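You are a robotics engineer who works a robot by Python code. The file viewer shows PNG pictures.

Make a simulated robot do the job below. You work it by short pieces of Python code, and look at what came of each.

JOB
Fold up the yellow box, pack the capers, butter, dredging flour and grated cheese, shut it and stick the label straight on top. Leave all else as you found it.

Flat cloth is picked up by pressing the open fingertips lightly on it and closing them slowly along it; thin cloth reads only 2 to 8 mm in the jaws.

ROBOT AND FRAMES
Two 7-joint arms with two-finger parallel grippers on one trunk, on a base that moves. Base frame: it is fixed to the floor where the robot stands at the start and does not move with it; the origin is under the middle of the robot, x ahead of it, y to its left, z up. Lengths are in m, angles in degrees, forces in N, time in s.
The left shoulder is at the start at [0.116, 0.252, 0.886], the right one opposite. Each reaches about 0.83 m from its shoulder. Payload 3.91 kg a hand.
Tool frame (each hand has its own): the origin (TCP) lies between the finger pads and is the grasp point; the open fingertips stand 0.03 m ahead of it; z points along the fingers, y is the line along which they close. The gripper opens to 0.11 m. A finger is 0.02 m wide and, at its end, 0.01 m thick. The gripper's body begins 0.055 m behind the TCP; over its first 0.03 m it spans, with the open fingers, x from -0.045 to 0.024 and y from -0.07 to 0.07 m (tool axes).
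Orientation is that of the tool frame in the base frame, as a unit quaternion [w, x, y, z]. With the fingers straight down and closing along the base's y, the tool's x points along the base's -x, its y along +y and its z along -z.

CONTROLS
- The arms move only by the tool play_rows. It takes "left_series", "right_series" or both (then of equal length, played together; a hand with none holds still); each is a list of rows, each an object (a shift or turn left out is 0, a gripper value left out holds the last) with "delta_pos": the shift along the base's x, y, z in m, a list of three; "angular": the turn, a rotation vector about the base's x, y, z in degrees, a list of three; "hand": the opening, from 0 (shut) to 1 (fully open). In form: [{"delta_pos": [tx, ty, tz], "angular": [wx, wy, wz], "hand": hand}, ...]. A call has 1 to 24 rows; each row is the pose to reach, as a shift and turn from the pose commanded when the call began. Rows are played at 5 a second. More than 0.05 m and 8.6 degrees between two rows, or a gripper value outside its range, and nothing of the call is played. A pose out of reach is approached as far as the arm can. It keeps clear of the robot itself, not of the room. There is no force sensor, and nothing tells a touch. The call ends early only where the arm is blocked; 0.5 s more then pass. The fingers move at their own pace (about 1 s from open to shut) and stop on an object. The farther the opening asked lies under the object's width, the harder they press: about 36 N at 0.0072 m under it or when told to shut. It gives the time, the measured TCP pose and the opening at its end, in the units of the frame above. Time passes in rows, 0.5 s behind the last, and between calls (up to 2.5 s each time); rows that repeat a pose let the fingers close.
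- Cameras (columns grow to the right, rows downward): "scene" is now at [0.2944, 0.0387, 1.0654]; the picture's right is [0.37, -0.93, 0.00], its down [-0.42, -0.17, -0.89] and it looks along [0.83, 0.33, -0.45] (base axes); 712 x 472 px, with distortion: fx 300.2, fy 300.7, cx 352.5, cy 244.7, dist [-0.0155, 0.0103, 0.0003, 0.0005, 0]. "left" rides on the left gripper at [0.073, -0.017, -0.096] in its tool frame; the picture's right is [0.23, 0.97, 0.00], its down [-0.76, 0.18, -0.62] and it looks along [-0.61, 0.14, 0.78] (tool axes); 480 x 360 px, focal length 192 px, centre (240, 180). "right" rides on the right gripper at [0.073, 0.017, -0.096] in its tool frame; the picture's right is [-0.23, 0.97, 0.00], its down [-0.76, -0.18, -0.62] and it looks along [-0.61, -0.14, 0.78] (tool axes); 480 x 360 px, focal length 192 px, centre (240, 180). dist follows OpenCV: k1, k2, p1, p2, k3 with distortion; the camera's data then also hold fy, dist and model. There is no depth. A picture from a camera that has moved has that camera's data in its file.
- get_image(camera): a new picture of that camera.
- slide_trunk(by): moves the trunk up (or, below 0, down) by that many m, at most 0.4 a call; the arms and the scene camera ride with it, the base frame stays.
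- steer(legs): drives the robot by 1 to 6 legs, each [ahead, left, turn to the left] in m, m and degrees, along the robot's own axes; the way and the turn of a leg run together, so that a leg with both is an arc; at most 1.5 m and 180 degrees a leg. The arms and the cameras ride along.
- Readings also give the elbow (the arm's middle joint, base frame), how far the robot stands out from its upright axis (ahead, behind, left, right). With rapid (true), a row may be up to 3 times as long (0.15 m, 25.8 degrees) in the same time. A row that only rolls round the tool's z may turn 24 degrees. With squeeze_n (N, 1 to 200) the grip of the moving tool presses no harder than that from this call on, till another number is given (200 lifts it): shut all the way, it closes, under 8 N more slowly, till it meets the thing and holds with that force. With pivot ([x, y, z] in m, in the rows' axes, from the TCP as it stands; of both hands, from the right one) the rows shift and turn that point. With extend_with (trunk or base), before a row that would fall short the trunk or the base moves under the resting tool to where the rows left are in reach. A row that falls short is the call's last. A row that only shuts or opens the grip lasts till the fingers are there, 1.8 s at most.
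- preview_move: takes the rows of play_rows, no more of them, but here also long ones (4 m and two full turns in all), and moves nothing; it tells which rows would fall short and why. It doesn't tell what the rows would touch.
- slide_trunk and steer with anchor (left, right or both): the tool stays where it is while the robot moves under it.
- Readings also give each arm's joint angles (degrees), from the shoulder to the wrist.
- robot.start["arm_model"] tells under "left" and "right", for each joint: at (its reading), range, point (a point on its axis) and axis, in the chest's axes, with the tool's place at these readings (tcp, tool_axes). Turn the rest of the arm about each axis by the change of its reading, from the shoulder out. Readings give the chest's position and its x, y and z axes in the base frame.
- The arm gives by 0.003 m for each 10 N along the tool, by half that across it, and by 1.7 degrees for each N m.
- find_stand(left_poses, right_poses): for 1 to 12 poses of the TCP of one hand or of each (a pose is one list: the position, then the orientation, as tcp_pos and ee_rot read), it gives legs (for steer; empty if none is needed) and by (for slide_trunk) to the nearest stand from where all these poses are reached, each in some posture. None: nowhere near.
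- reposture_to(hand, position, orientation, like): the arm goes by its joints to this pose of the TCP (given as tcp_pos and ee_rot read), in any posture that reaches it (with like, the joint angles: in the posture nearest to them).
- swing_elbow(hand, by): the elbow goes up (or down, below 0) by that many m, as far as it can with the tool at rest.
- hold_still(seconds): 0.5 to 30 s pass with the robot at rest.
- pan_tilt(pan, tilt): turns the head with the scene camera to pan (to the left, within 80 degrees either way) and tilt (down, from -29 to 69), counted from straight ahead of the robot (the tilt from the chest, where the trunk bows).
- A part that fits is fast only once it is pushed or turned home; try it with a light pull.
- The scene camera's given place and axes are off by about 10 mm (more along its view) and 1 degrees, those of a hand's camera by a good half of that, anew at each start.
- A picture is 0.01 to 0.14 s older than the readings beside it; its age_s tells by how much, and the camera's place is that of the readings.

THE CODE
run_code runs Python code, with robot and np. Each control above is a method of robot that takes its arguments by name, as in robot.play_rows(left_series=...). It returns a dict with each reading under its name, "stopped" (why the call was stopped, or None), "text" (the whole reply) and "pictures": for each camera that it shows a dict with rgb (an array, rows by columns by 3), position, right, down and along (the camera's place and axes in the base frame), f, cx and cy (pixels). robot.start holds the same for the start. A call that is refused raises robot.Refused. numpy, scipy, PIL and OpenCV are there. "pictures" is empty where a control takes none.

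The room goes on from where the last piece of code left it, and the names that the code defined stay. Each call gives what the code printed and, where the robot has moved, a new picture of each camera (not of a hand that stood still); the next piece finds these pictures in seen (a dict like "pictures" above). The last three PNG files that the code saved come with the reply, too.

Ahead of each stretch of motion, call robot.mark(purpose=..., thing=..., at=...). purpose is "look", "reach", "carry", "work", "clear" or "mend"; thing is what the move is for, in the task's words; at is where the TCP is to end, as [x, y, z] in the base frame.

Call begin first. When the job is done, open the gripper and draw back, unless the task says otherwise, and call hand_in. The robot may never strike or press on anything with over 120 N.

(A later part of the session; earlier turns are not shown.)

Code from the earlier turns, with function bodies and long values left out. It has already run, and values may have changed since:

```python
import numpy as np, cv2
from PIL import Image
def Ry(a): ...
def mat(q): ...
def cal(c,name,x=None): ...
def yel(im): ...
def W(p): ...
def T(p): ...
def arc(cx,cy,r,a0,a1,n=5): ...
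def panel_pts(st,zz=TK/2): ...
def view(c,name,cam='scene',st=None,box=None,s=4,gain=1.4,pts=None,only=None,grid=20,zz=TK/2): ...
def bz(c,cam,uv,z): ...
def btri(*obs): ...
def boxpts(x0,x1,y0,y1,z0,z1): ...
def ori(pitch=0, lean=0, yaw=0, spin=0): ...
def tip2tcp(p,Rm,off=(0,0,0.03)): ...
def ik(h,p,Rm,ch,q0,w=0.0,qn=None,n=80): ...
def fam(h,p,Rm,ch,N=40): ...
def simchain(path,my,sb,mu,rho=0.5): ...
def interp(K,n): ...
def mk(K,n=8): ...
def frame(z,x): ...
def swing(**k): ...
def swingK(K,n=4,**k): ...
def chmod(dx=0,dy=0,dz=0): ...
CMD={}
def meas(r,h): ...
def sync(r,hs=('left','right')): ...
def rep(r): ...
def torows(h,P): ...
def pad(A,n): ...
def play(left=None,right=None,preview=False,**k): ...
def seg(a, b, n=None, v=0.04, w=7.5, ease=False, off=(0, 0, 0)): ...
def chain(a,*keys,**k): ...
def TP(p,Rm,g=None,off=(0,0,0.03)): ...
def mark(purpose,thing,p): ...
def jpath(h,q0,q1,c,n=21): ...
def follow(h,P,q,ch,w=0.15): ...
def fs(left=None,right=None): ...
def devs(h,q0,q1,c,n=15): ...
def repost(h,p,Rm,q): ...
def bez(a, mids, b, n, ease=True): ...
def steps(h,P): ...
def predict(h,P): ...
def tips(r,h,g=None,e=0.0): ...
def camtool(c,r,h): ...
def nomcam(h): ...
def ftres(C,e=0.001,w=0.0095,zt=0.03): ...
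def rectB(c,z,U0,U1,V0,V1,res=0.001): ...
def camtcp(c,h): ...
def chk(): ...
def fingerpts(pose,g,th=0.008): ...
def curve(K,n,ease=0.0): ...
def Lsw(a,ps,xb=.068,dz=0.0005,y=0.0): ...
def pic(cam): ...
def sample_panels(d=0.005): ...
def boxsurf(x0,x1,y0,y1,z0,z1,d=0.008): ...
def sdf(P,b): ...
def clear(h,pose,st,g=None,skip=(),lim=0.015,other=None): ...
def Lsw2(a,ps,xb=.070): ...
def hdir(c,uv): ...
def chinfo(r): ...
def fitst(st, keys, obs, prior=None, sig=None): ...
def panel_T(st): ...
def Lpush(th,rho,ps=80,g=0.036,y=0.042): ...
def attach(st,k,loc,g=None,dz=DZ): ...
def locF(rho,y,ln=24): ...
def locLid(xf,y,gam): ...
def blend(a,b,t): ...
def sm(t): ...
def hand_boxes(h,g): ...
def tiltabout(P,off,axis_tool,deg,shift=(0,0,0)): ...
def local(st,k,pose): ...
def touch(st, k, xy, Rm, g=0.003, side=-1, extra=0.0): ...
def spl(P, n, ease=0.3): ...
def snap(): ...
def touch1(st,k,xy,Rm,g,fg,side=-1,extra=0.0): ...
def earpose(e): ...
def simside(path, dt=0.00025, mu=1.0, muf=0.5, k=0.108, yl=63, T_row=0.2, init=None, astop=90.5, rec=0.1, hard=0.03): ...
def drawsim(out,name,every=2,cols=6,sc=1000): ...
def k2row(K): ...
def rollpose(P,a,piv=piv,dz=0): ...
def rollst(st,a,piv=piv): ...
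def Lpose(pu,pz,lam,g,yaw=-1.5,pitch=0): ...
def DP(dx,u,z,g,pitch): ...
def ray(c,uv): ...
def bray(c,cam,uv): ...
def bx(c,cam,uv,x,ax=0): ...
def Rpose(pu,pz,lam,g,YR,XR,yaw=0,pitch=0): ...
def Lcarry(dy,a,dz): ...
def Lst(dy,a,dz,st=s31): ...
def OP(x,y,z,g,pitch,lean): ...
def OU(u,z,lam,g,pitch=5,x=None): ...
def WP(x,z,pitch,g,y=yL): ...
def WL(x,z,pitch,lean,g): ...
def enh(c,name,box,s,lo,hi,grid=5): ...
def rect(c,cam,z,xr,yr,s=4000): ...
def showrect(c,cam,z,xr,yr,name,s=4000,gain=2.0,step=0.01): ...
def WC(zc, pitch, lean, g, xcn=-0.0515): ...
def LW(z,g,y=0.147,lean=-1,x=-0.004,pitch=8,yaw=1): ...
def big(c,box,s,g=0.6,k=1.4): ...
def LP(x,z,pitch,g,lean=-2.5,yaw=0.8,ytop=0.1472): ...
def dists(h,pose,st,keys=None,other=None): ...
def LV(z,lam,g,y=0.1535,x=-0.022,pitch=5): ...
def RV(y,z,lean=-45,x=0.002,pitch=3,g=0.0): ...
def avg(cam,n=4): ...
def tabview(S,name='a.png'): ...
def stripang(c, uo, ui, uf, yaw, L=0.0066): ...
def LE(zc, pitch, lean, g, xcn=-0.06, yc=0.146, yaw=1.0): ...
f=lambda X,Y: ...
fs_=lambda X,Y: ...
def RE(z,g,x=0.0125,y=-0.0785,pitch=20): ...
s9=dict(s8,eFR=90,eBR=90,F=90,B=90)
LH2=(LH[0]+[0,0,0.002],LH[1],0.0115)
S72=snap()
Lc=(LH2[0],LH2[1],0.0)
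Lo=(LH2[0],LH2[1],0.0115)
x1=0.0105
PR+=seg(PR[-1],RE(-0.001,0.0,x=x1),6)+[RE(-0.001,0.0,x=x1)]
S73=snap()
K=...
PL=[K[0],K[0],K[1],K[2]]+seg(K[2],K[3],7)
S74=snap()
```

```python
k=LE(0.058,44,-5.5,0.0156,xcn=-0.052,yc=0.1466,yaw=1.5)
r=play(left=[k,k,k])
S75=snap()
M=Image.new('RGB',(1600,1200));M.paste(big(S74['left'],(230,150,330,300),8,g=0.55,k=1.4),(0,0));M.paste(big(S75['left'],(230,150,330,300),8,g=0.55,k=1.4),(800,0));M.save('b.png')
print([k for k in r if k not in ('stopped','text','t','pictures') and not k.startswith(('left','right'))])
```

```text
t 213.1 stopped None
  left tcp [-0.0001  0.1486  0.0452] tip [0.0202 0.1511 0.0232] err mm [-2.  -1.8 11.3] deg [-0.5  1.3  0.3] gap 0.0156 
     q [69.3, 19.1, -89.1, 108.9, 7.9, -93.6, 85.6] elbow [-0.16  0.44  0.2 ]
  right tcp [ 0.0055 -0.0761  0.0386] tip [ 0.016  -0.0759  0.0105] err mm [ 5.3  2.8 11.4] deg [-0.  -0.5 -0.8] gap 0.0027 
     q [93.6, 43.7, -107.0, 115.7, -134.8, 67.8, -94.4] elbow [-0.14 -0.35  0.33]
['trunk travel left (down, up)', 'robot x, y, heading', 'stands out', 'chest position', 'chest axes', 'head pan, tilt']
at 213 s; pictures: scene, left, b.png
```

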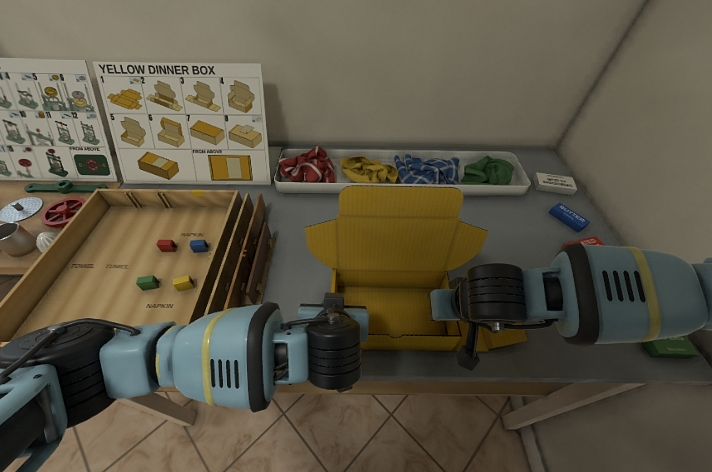

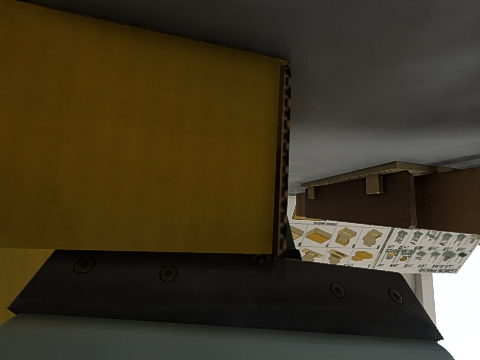

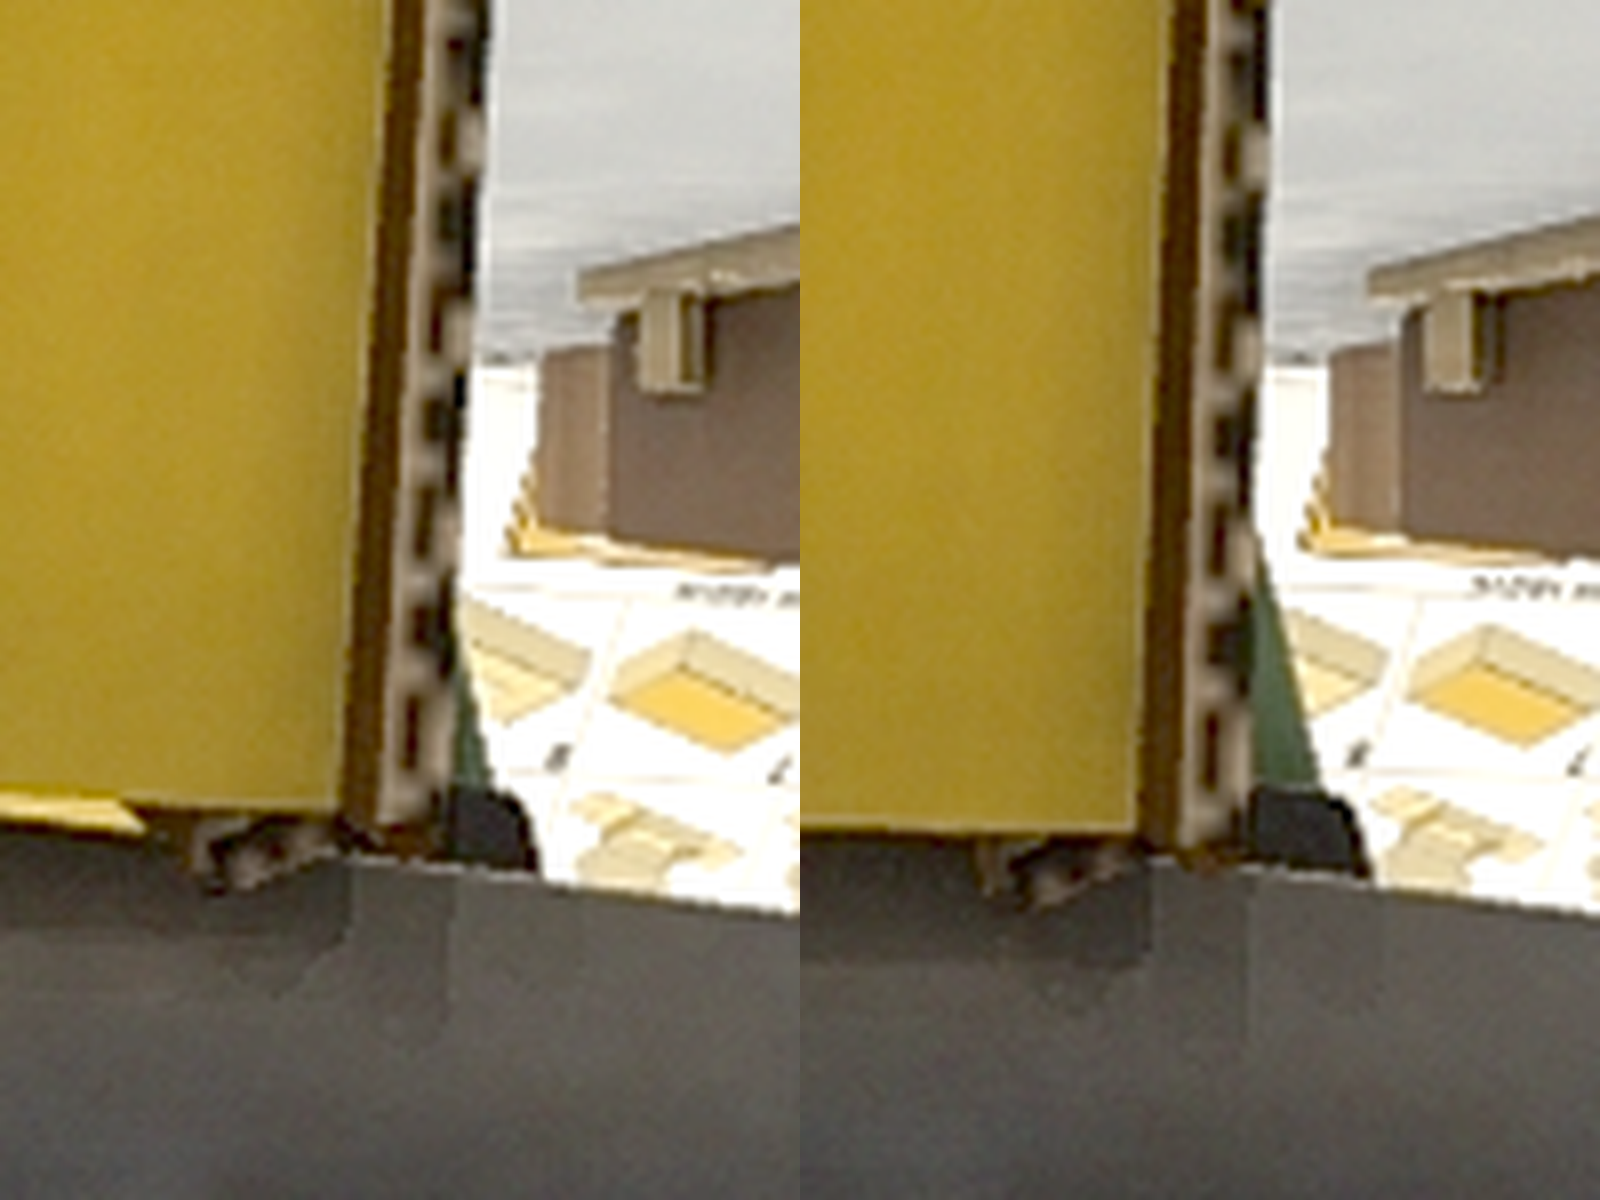

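```python
def LG(zc,g,lean=-1.5,yo=0.1521,pitch=44): return LE(zc,pitch,lean,g,xcn=-0.050,yc=yo-g/2,yaw=1.5)
a=LE(0.058,44,-5.5,0.0156,xcn=-0.052,yc=0.1466,yaw=1.5)
b=LE(0.078,44,-3.5,0.0156,xcn=-0.051,yc=0.1455,yaw=1.5)
PL=seg(a,b,3)+seg(b,LG(0.081,0.032),3)+seg(LG(0.081,0.032),LG(0.060,0.032),5)
r=play(left=PL,squeeze_n=200)
S76=snap()
M=Image.new('RGB',(1900,1200));M.paste(big(S75['left'],(230,150,330,300),8,g=0.55,k=1.4),(0,0));M.paste(big(S76['left'],(220,150,357,300),8,g=0.55,k=1.4),(800,0));M.save('b.png')
```

```text
t 215.6 stopped None
  left tcp [0.0026 0.1367 0.0456] tip [0.0231 0.1382 0.0237] err mm [-1.4 -0.8  9.9] deg [0.5 0.8 0.7] gap 0.033 
     q [68.9, 18.2, -88.4, 108.2, 7.4, -92.1, 87.3] elbow [-0.16  0.43  0.2 ]
  right tcp [ 0.0056 -0.0762  0.0385] tip [ 0.016  -0.0759  0.0104] err mm [ 5.3  2.7 11.3] deg [ 0.1 -0.3 -0.6] gap 0.0027 
     q [93.6, 43.7, -107.1, 115.6, -134.7, 67.7, -94.5] elbow [-0.14 -0.35  0.33]
at 216 s; pictures: scene, left, b.png
```

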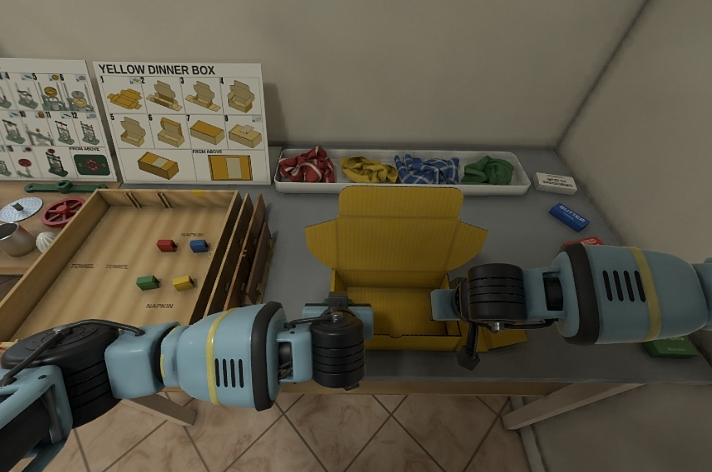

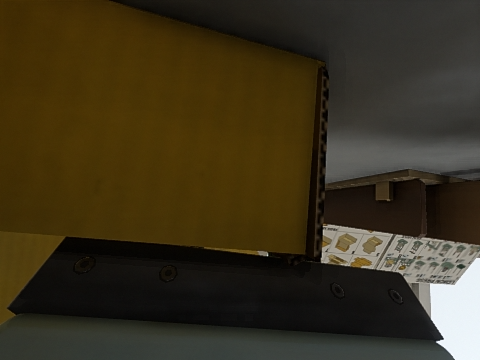

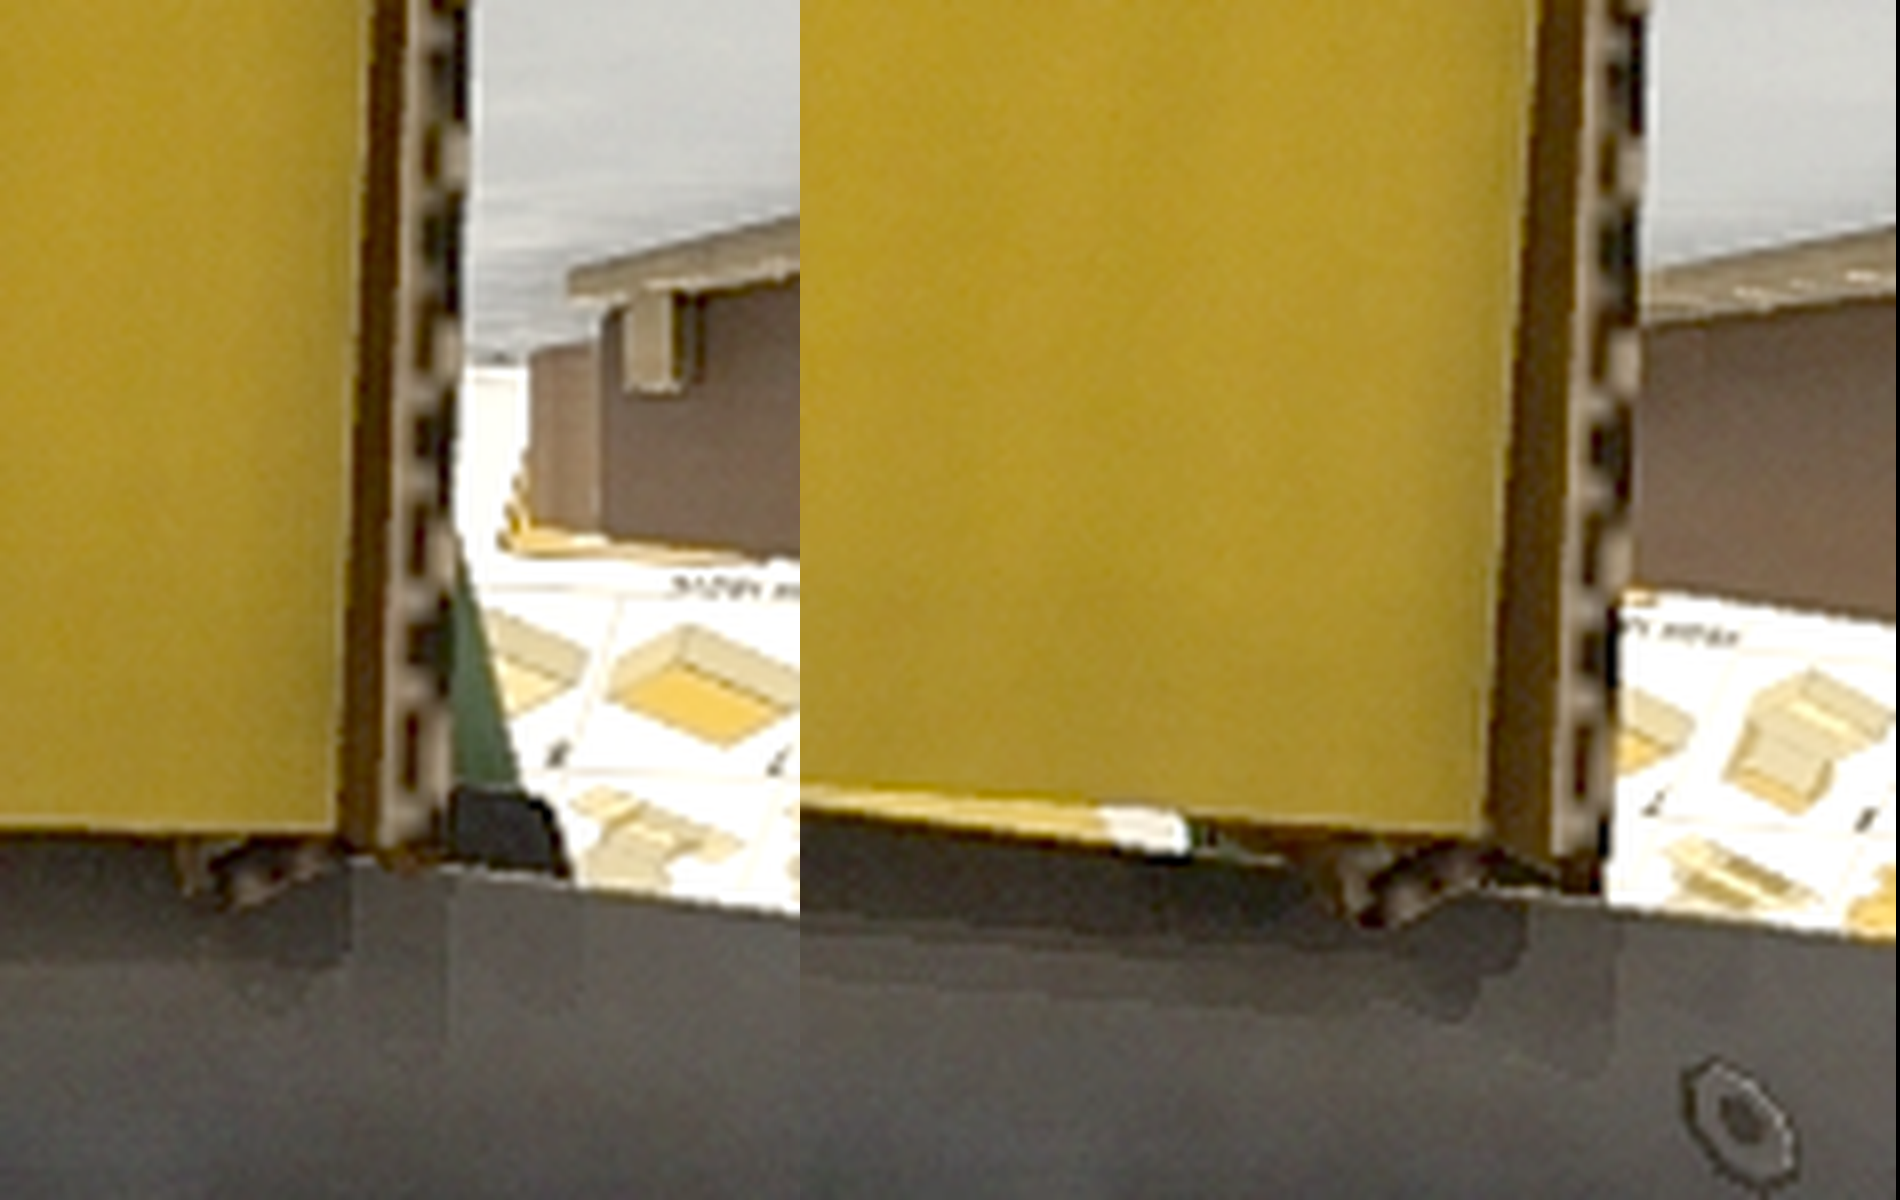

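```python
a=LG(0.060,0.032);b=LE(0.060,44,-1.5,0.038,xcn=-0.050,yc=0.1521-0.016-0.0045,yaw=1.5)
PL=[(a[0],a[1],0.038)]+seg((a[0],a[1],0.038),b,4)
r=play(left=PL)
S77=snap()
M=Image.new('RGB',(1900,1200));M.paste(big(S76['left'],(250,150,350,300),8,g=0.55,k=1.4),(0,0));M.paste(big(S77['left'],(220,150,357,300),8,g=0.55,k=1.4),(800,0));M.save('b.png')
```

```text
t 217.1 stopped None
  left tcp [0.0023 0.1365 0.0448] tip [0.0226 0.1378 0.0228] err mm [-1.7  3.5  9.1] deg [0.5 1.3 0.2] gap 0.0378 
     q [68.9, 18.1, -88.3, 108.1, 7.8, -91.5, 86.8] elbow [-0.16  0.44  0.2 ]
  right tcp [ 0.0056 -0.076   0.0384] tip [ 0.016  -0.0757  0.0103] err mm [ 5.3  2.9 11.2] deg [-0.  -0.3 -0.7] gap 0.0027 
     q [93.6, 43.8, -107.1, 115.7, -134.7, 67.7, -94.6] elbow [-0.14 -0.35  0.33]
at 217 s; pictures: scene, left, b.png
```

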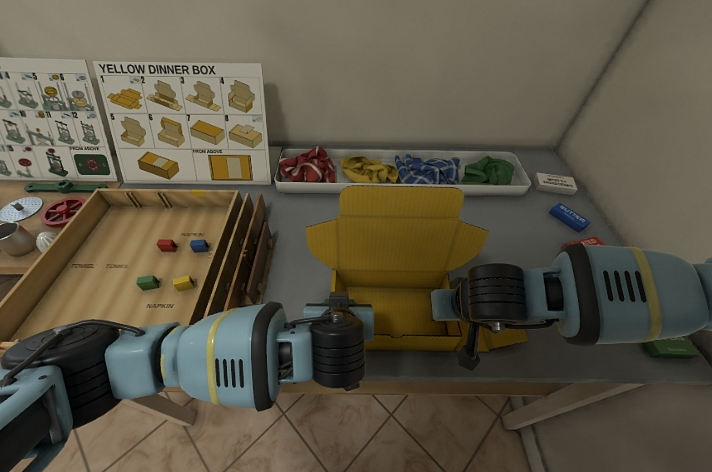

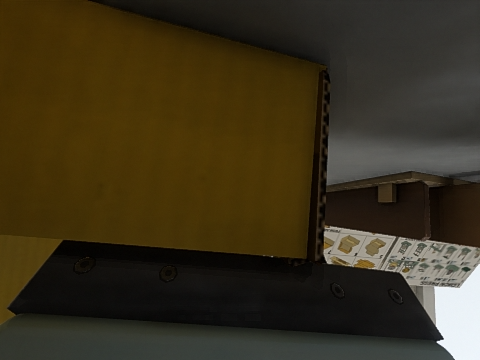

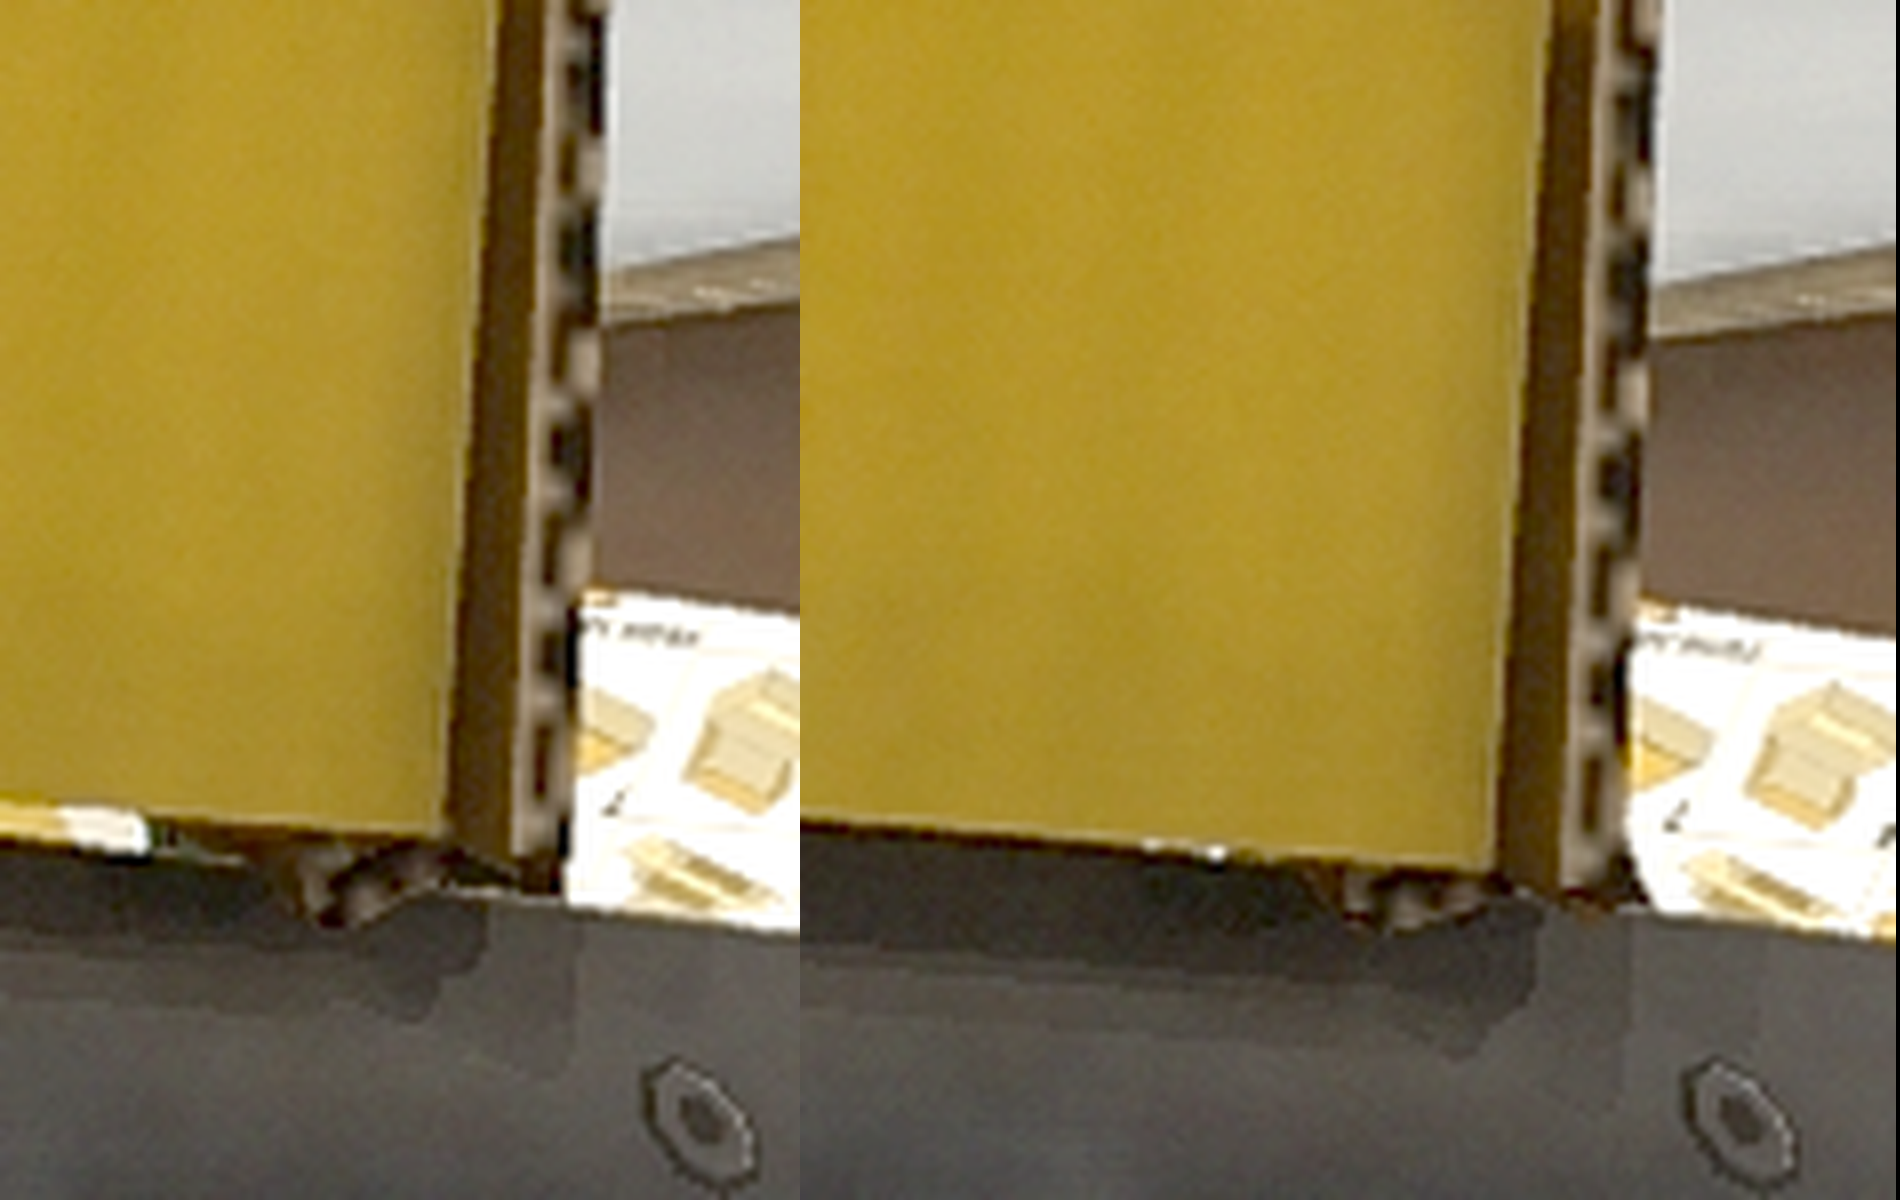

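```python
a=LE(0.060,44,-1.5,0.038,xcn=-0.050,yc=0.1521-0.016-0.0045,yaw=1.5)
LU=LE(0.080,44,-1.5,0.030,xcn=-0.050,yc=0.1521-0.015,yaw=1.5)
PL=seg(a,(LU[0],LU[1],0.038),3)+[LU]
r0=RE(0.0085,0.0,x=0.0115,y=-0.0775)
B=r0[0]+r0[1]@[0,0,0.03]+np.array([0.006,0,0.005]);Q=Ry(-5.3)
r1=(B+Q@(r0[0]-B)+[0.0007,0,0.0042],Q@r0[1],0.0)
print(r1[1]@[0,0,1],r0[1]@[0,0,1])
PR=[RE(-0.001,0.0,x=0.0105)]*2+seg(RE(-0.001,0.0,x=0.0105),r0,2)+seg(r0,r1,4)
mark('work','front and back walls of the yellow box',PR[-1][0])
r=robot.play_rows(left_series=torows('left',pad(PL,len(PR))),right_series=torows('right',PR));CMD['left']=PL[-1][:2];CMD['right']=PR[-1][:2];rep(r)
S78=snap()
view(S78['scene'],'c.png','scene',s9,(290,165,560,375),4)
view(S78['right'],'a.png','right',s9,(120,0,480,240),3.5,only=('F','eFR','B','base'))
big(S78['left'],(240,30,360,290),4.5,k=1.5).save('b.png')
```

```text
[ 0.4271  0.0137 -0.9041] [ 0.3417  0.0137 -0.9397]
t 219.1 stopped None
  left tcp [0.0034 0.1382 0.0552] tip [0.0244 0.1398 0.0339] err mm [-0.7  0.2 -0.5] deg [ 0.6 -0.6  0.8] gap 0.0302 
     q [69.2, 18.5, -88.0, 109.9, 6.2, -93.5, 87.2] elbow [-0.17  0.43  0.2 ]
  right tcp [ 0.0039 -0.077   0.0422] tip [ 0.0165 -0.0768  0.015 ] err mm [4.  0.9 2.9] deg [-0.   0.5 -0.5] gap 0.0027 
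     q [92.9, 44.6, -107.3, 118.8, -141.3, 69.4, -90.9] elbow [-0.14 -0.36  0.32]
at 219 s; pictures: scene, right, left, c.png, a.png, b.png
```

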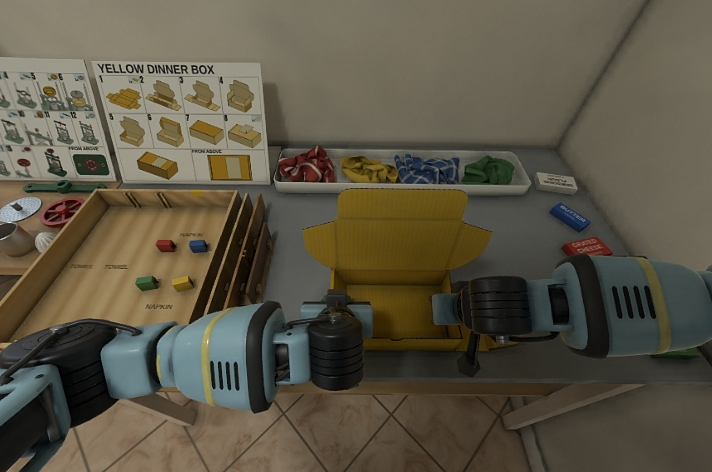

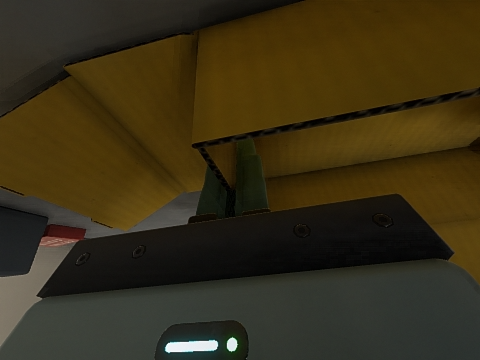

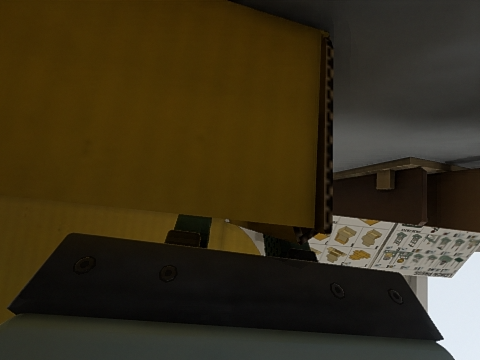

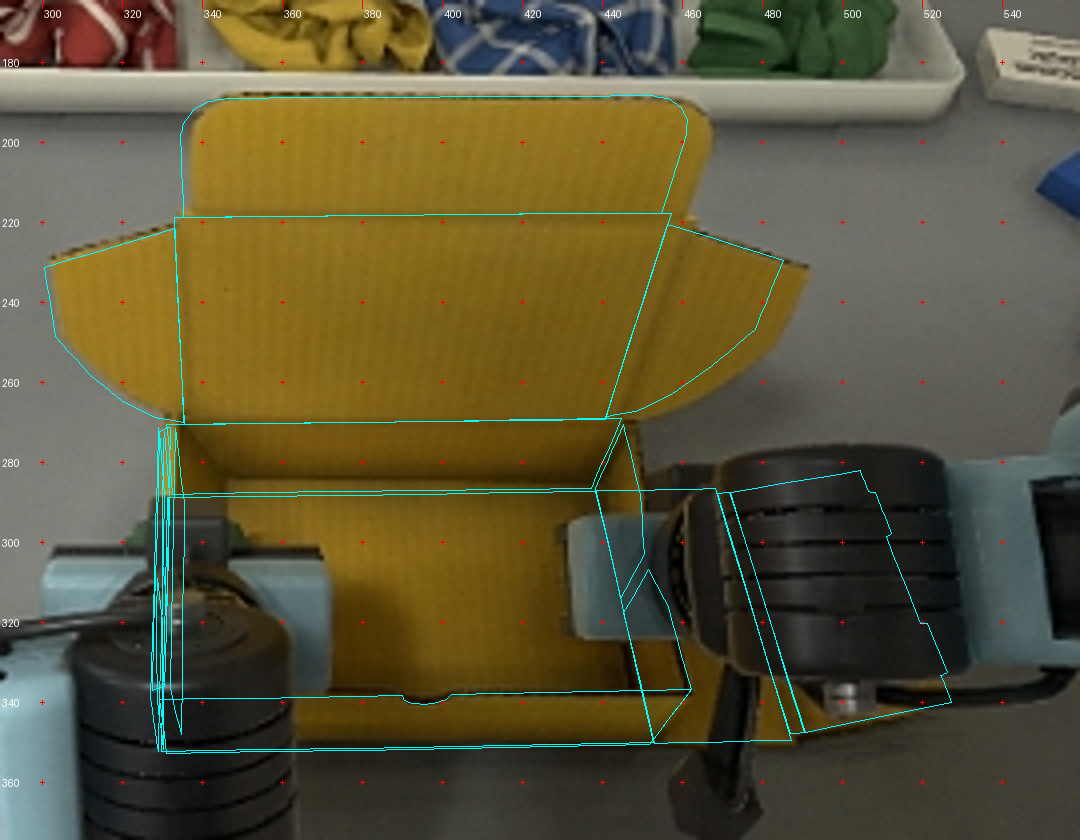

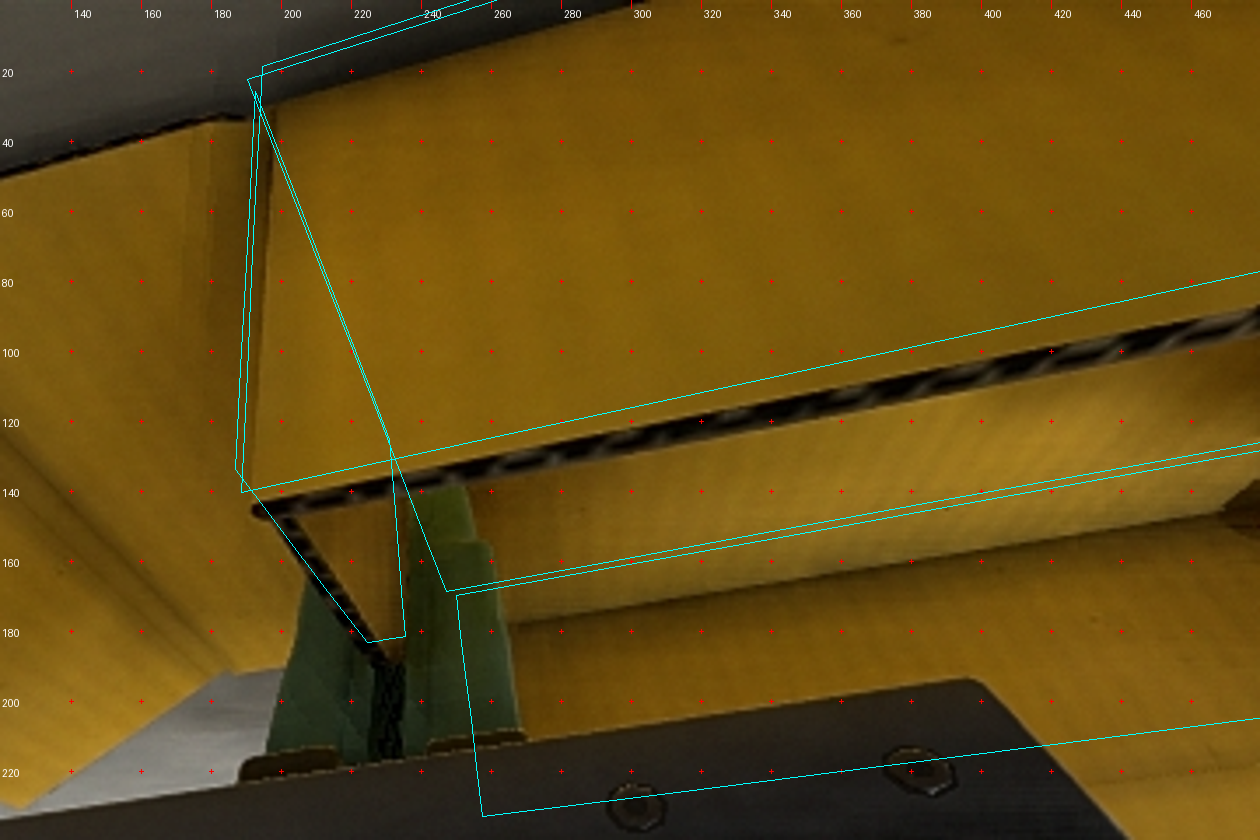

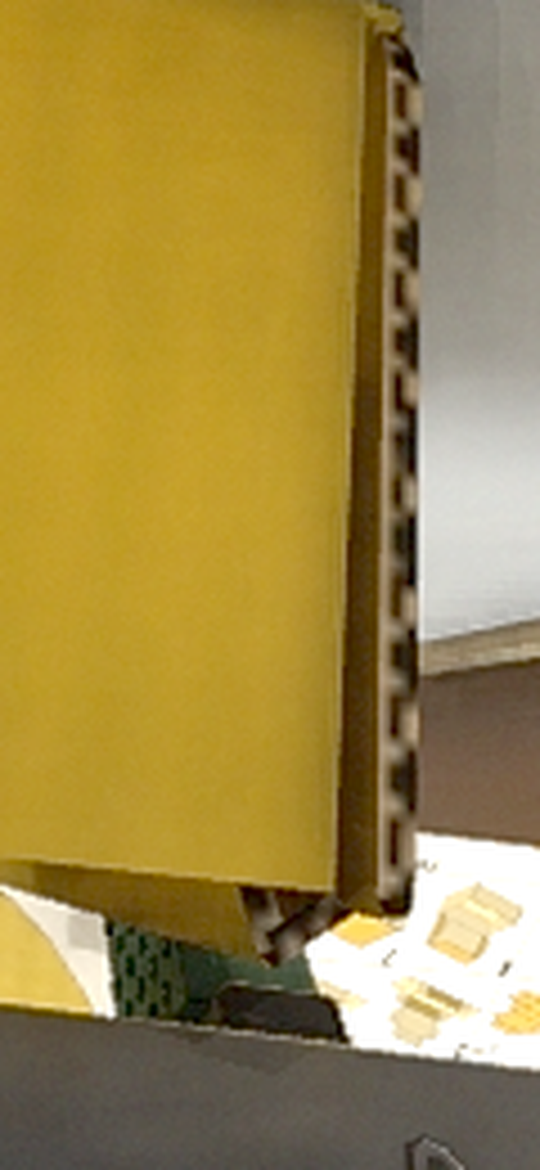

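```python
c=S78['right'];f=lambda X,Y:(120+X/3.5-.5,Y/3.5-.5)
cs=S78['scene'];fs_=lambda X,Y:(290+X/4-.5,165+Y/4-.5)
cl=S78['left'];fl=lambda X,Y:(240+X/4.5-.5,30+Y/4.5-.5)
obs=[(c,'right','F',(-0.1335,-0.1124,0),f(262,510)),(c,'right','F',(-0.068,-0.1124,-0.0014),f(272,108)),(c,'right','oR',(-0.068,-0.18),(66.5,66.5)),(c,'right','oR',(0.068,-0.115),(188,191)),
(c,'right','base',(0.0666,0.078),f(1222,515)),
(cl,'left','F',(-0.1335,0.1135,-0.0014),fl(334,890)),(cl,'left','F',(-0.068,0.1135,-0.0014),fl(364,6)),
(cs,'scene','base',(0.0666,0.078),fs_(226,479)),(cs,'scene','lid',(0.237,-0.1605),fs_(808,267)),(cs,'scene','lid',(0.237,0.1605),fs_(50,259)),(cs,'scene','F',(-0.1335,0,0),fs_(425,697))]
s10=fitst(dict(s9,z=0.002,a=0,roll=0),['x','y','z','yaw','roll','a','F','B'],obs)
view(S78['right'],'a.png','right',s10,(40,0,480,240),3,only=('F','eFR','B','base','oR'))
view(S78['scene'],'c.png','scene',s10,(290,165,560,375),4)
```

```text
{'x': 0.0104, 'y': 0.0318, 'z': 0.0197, 'yaw': 0.0, 'roll': -1.0, 'a': -7.8, 'F': 95.3, 'B': 89.5} [-4.6, 1.9, -2.9, -7.6, -2.2, 0.4, 56.6, -2.4, -13.6, 6.4, -0.9, -0.3, -2.0, -0.8, 5.2, -3.5, 4.0, -1.0, -1.7, -0.7, -0.2, -2.6]
at 219 s; pictures: a.png, c.png
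```

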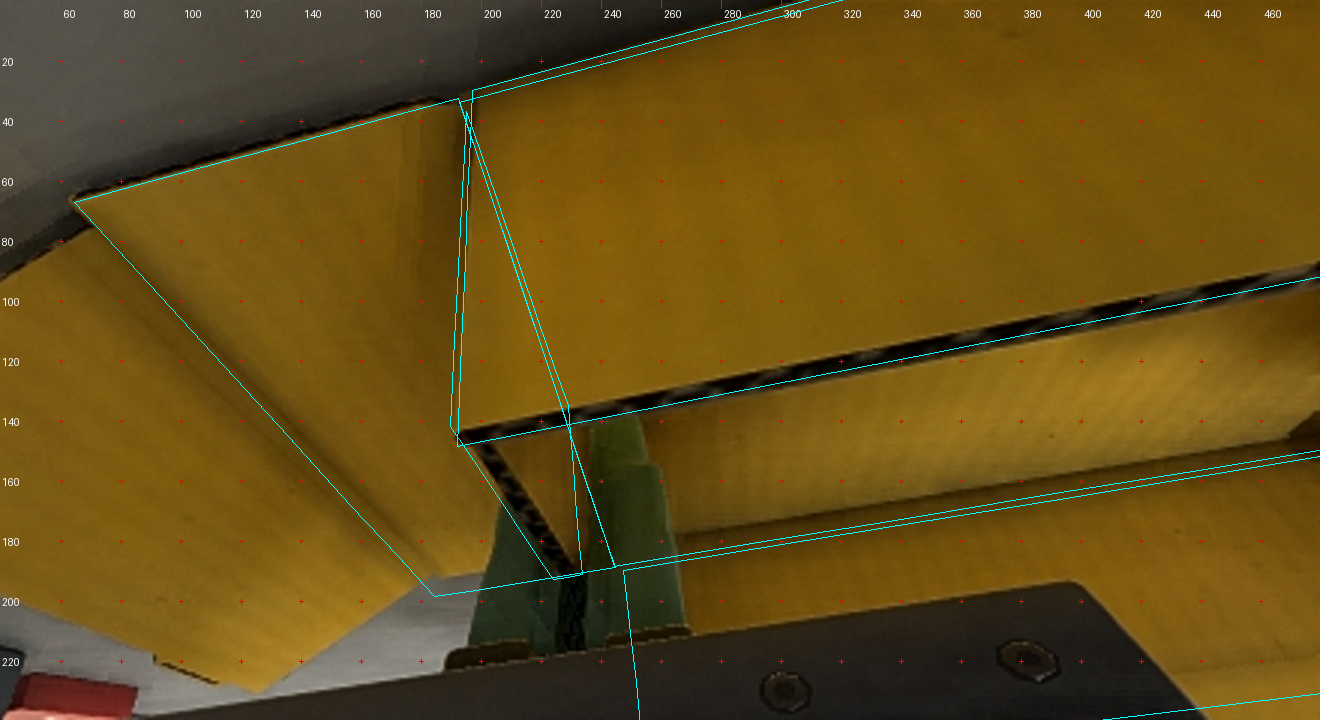

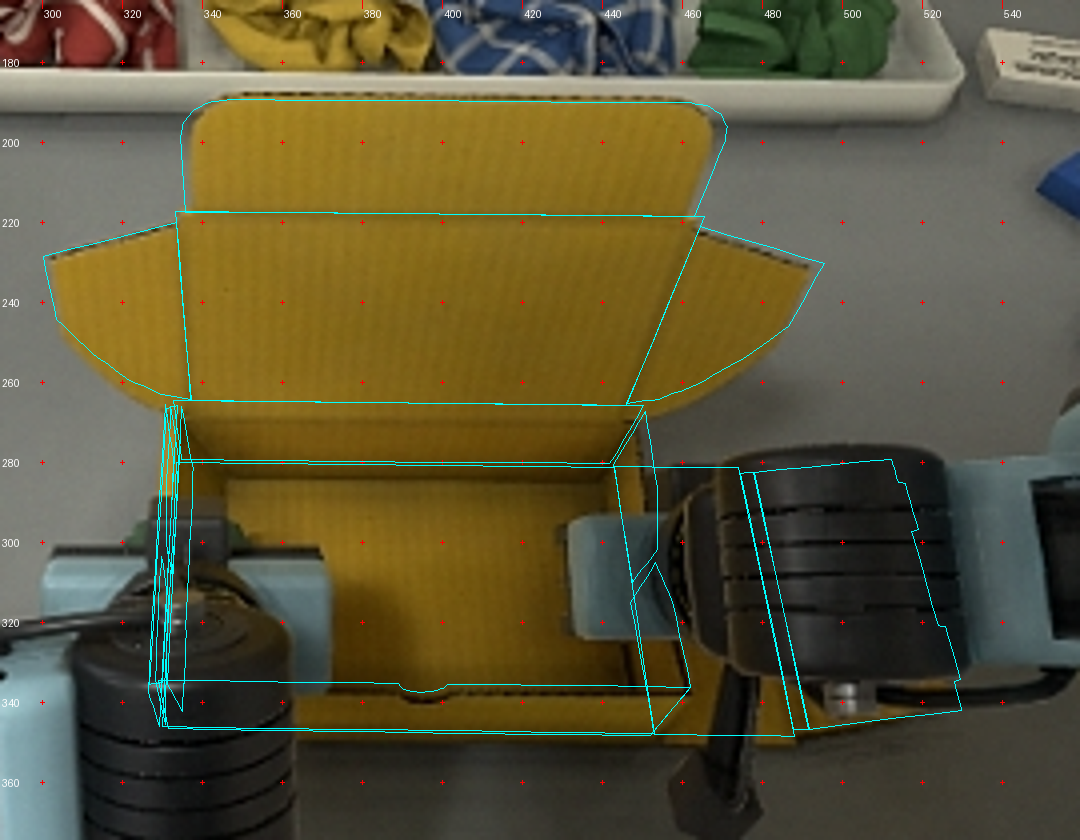

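```python
obs[3]=(c,'right','oR',(0.068,-0.18),(184,190.5));del obs[4]
s10=fitst(dict(s9,z=0.002,a=0,roll=0),['x','y','z','yaw','roll','a','F','B'],obs)
view(S78['right'],'a.png','right',s10,(40,0,480,240),3,only=('F','eFR','B','base','oR'))
view(S78['scene'],'c.png','scene',s10,(290,165,560,375),4)
TT=panel_T(s10);print([(TT['base'][0]@np.array([a,b,0])+TT['base'][1]).round(4) for a in (-.068,.068) for b in (-.115,.115)])
```

```text
{'x': 0.0121, 'y': 0.0325, 'z': 0.0092, 'yaw': 0.2, 'roll': -0.9, 'a': -3.4, 'F': 90.3, 'B': 92.0} [-1.6, 1.5, -0.3, -5.1, 1.9, 2.2, 2.6, -0.5, 1.3, -0.7, -1.3, 0.8, 4.8, -1.5, -0.1, -0.4, -0.9, 0.3, -0.6, -2.7]
[array([-0.0553, -0.0829,  0.0029]), array([-0.056 ,  0.1471, -0.0008]), array([ 0.0804, -0.0823,  0.0111]), array([0.0797, 0.1477, 0.0074])]
at 219 s; pictures: a.png, c.png
```

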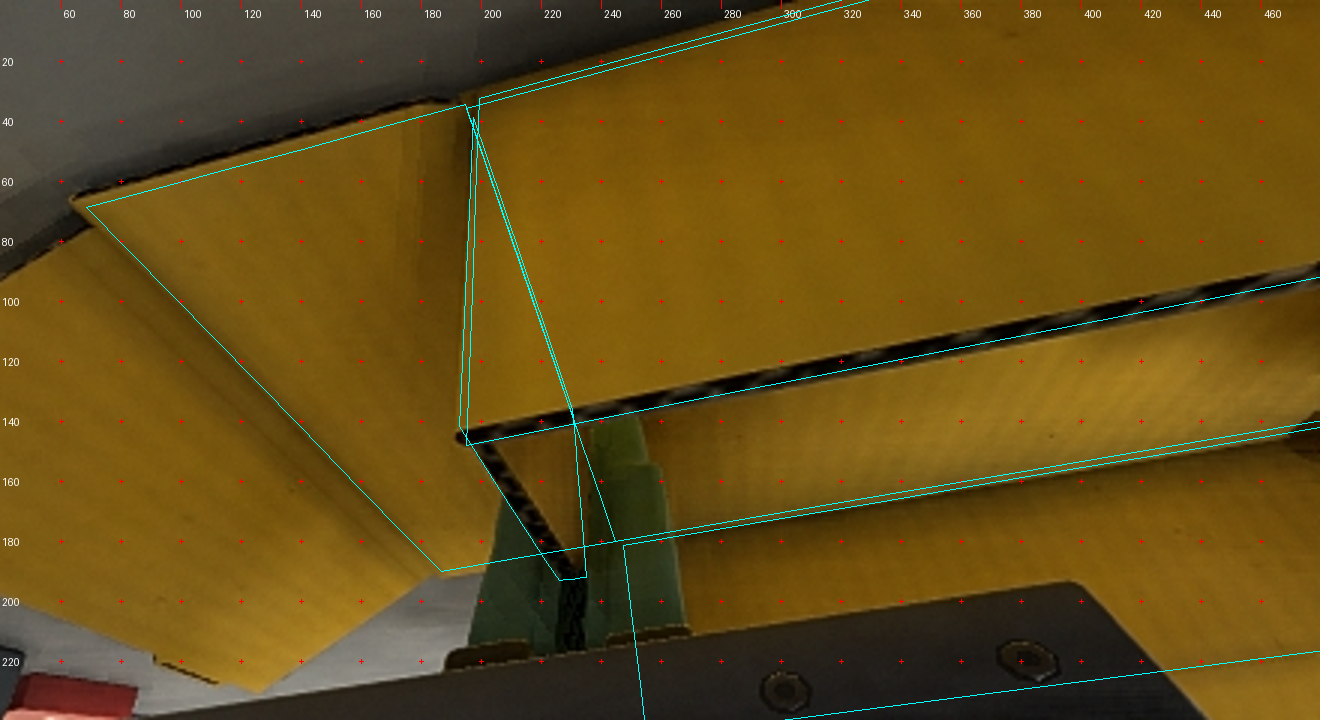

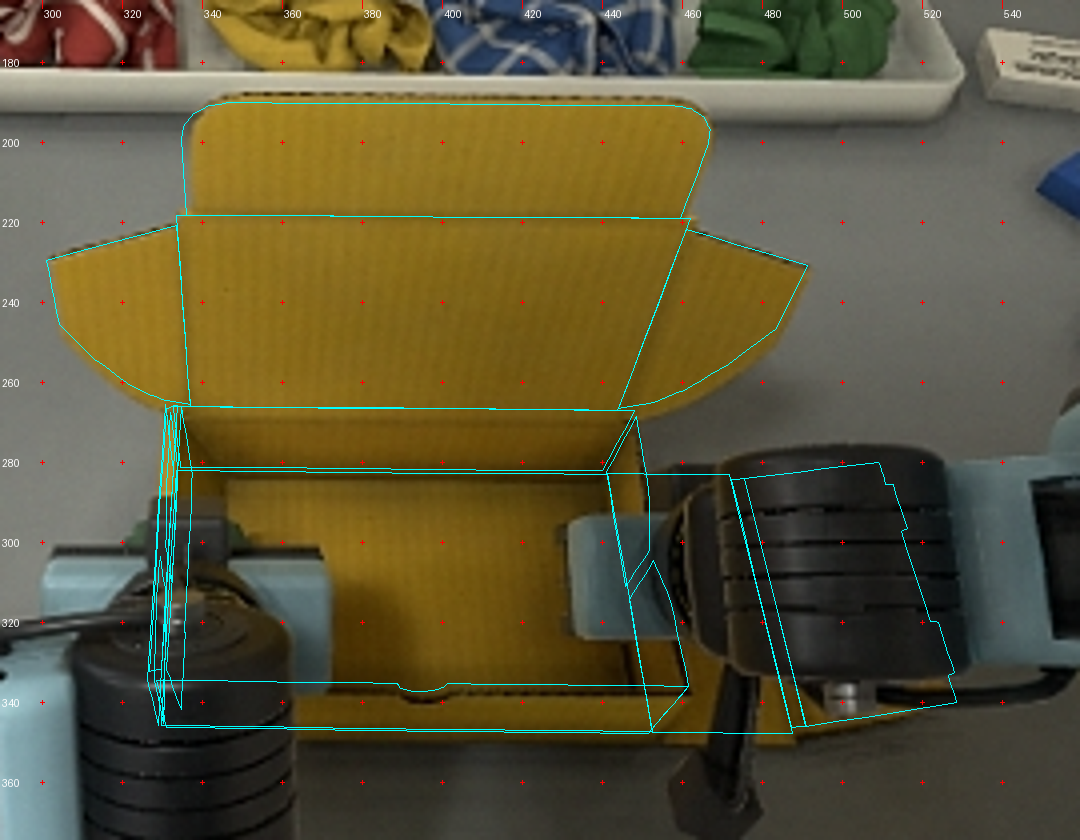

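```python
r2=(r1[0]+[0,0,-0.0055],r1[1],0.0)
r=play(right=seg(r1,r2,3))
S79=snap()
view(S79['scene'],'c.png','scene',s9,(290,165,560,375),4)
view(S79['right'],'a.png','right',s9,(40,0,480,240),3,only=('F','eFR','B','base','oR'))
big(S79['left'],(240,30,360,290),4.5,k=1.5).save('b.png')
```

```text
t 220.0 stopped None
  left tcp [0.0048 0.1396 0.0534] tip [0.0258 0.1412 0.032 ] err mm [ 0.8  1.7 -2.3] deg [ 0.5 -0.4  0.8] gap 0.0302 
     q [69.1, 18.5, -88.0, 109.8, 6.2, -93.3, 87.2] elbow [-0.16  0.44  0.2 ]
  right tcp [ 0.0049 -0.0764  0.0395] tip [ 0.0174 -0.076   0.0122] err mm [5.  1.5 5.7] deg [ 0.1  0.7 -0.5] gap 0.0027 
     q [92.6, 44.5, -107.3, 118.4, -141.3, 68.9, -91.1] elbow [-0.14 -0.36  0.32]
at 220 s; pictures: scene, c.png, a.png, b.png
```

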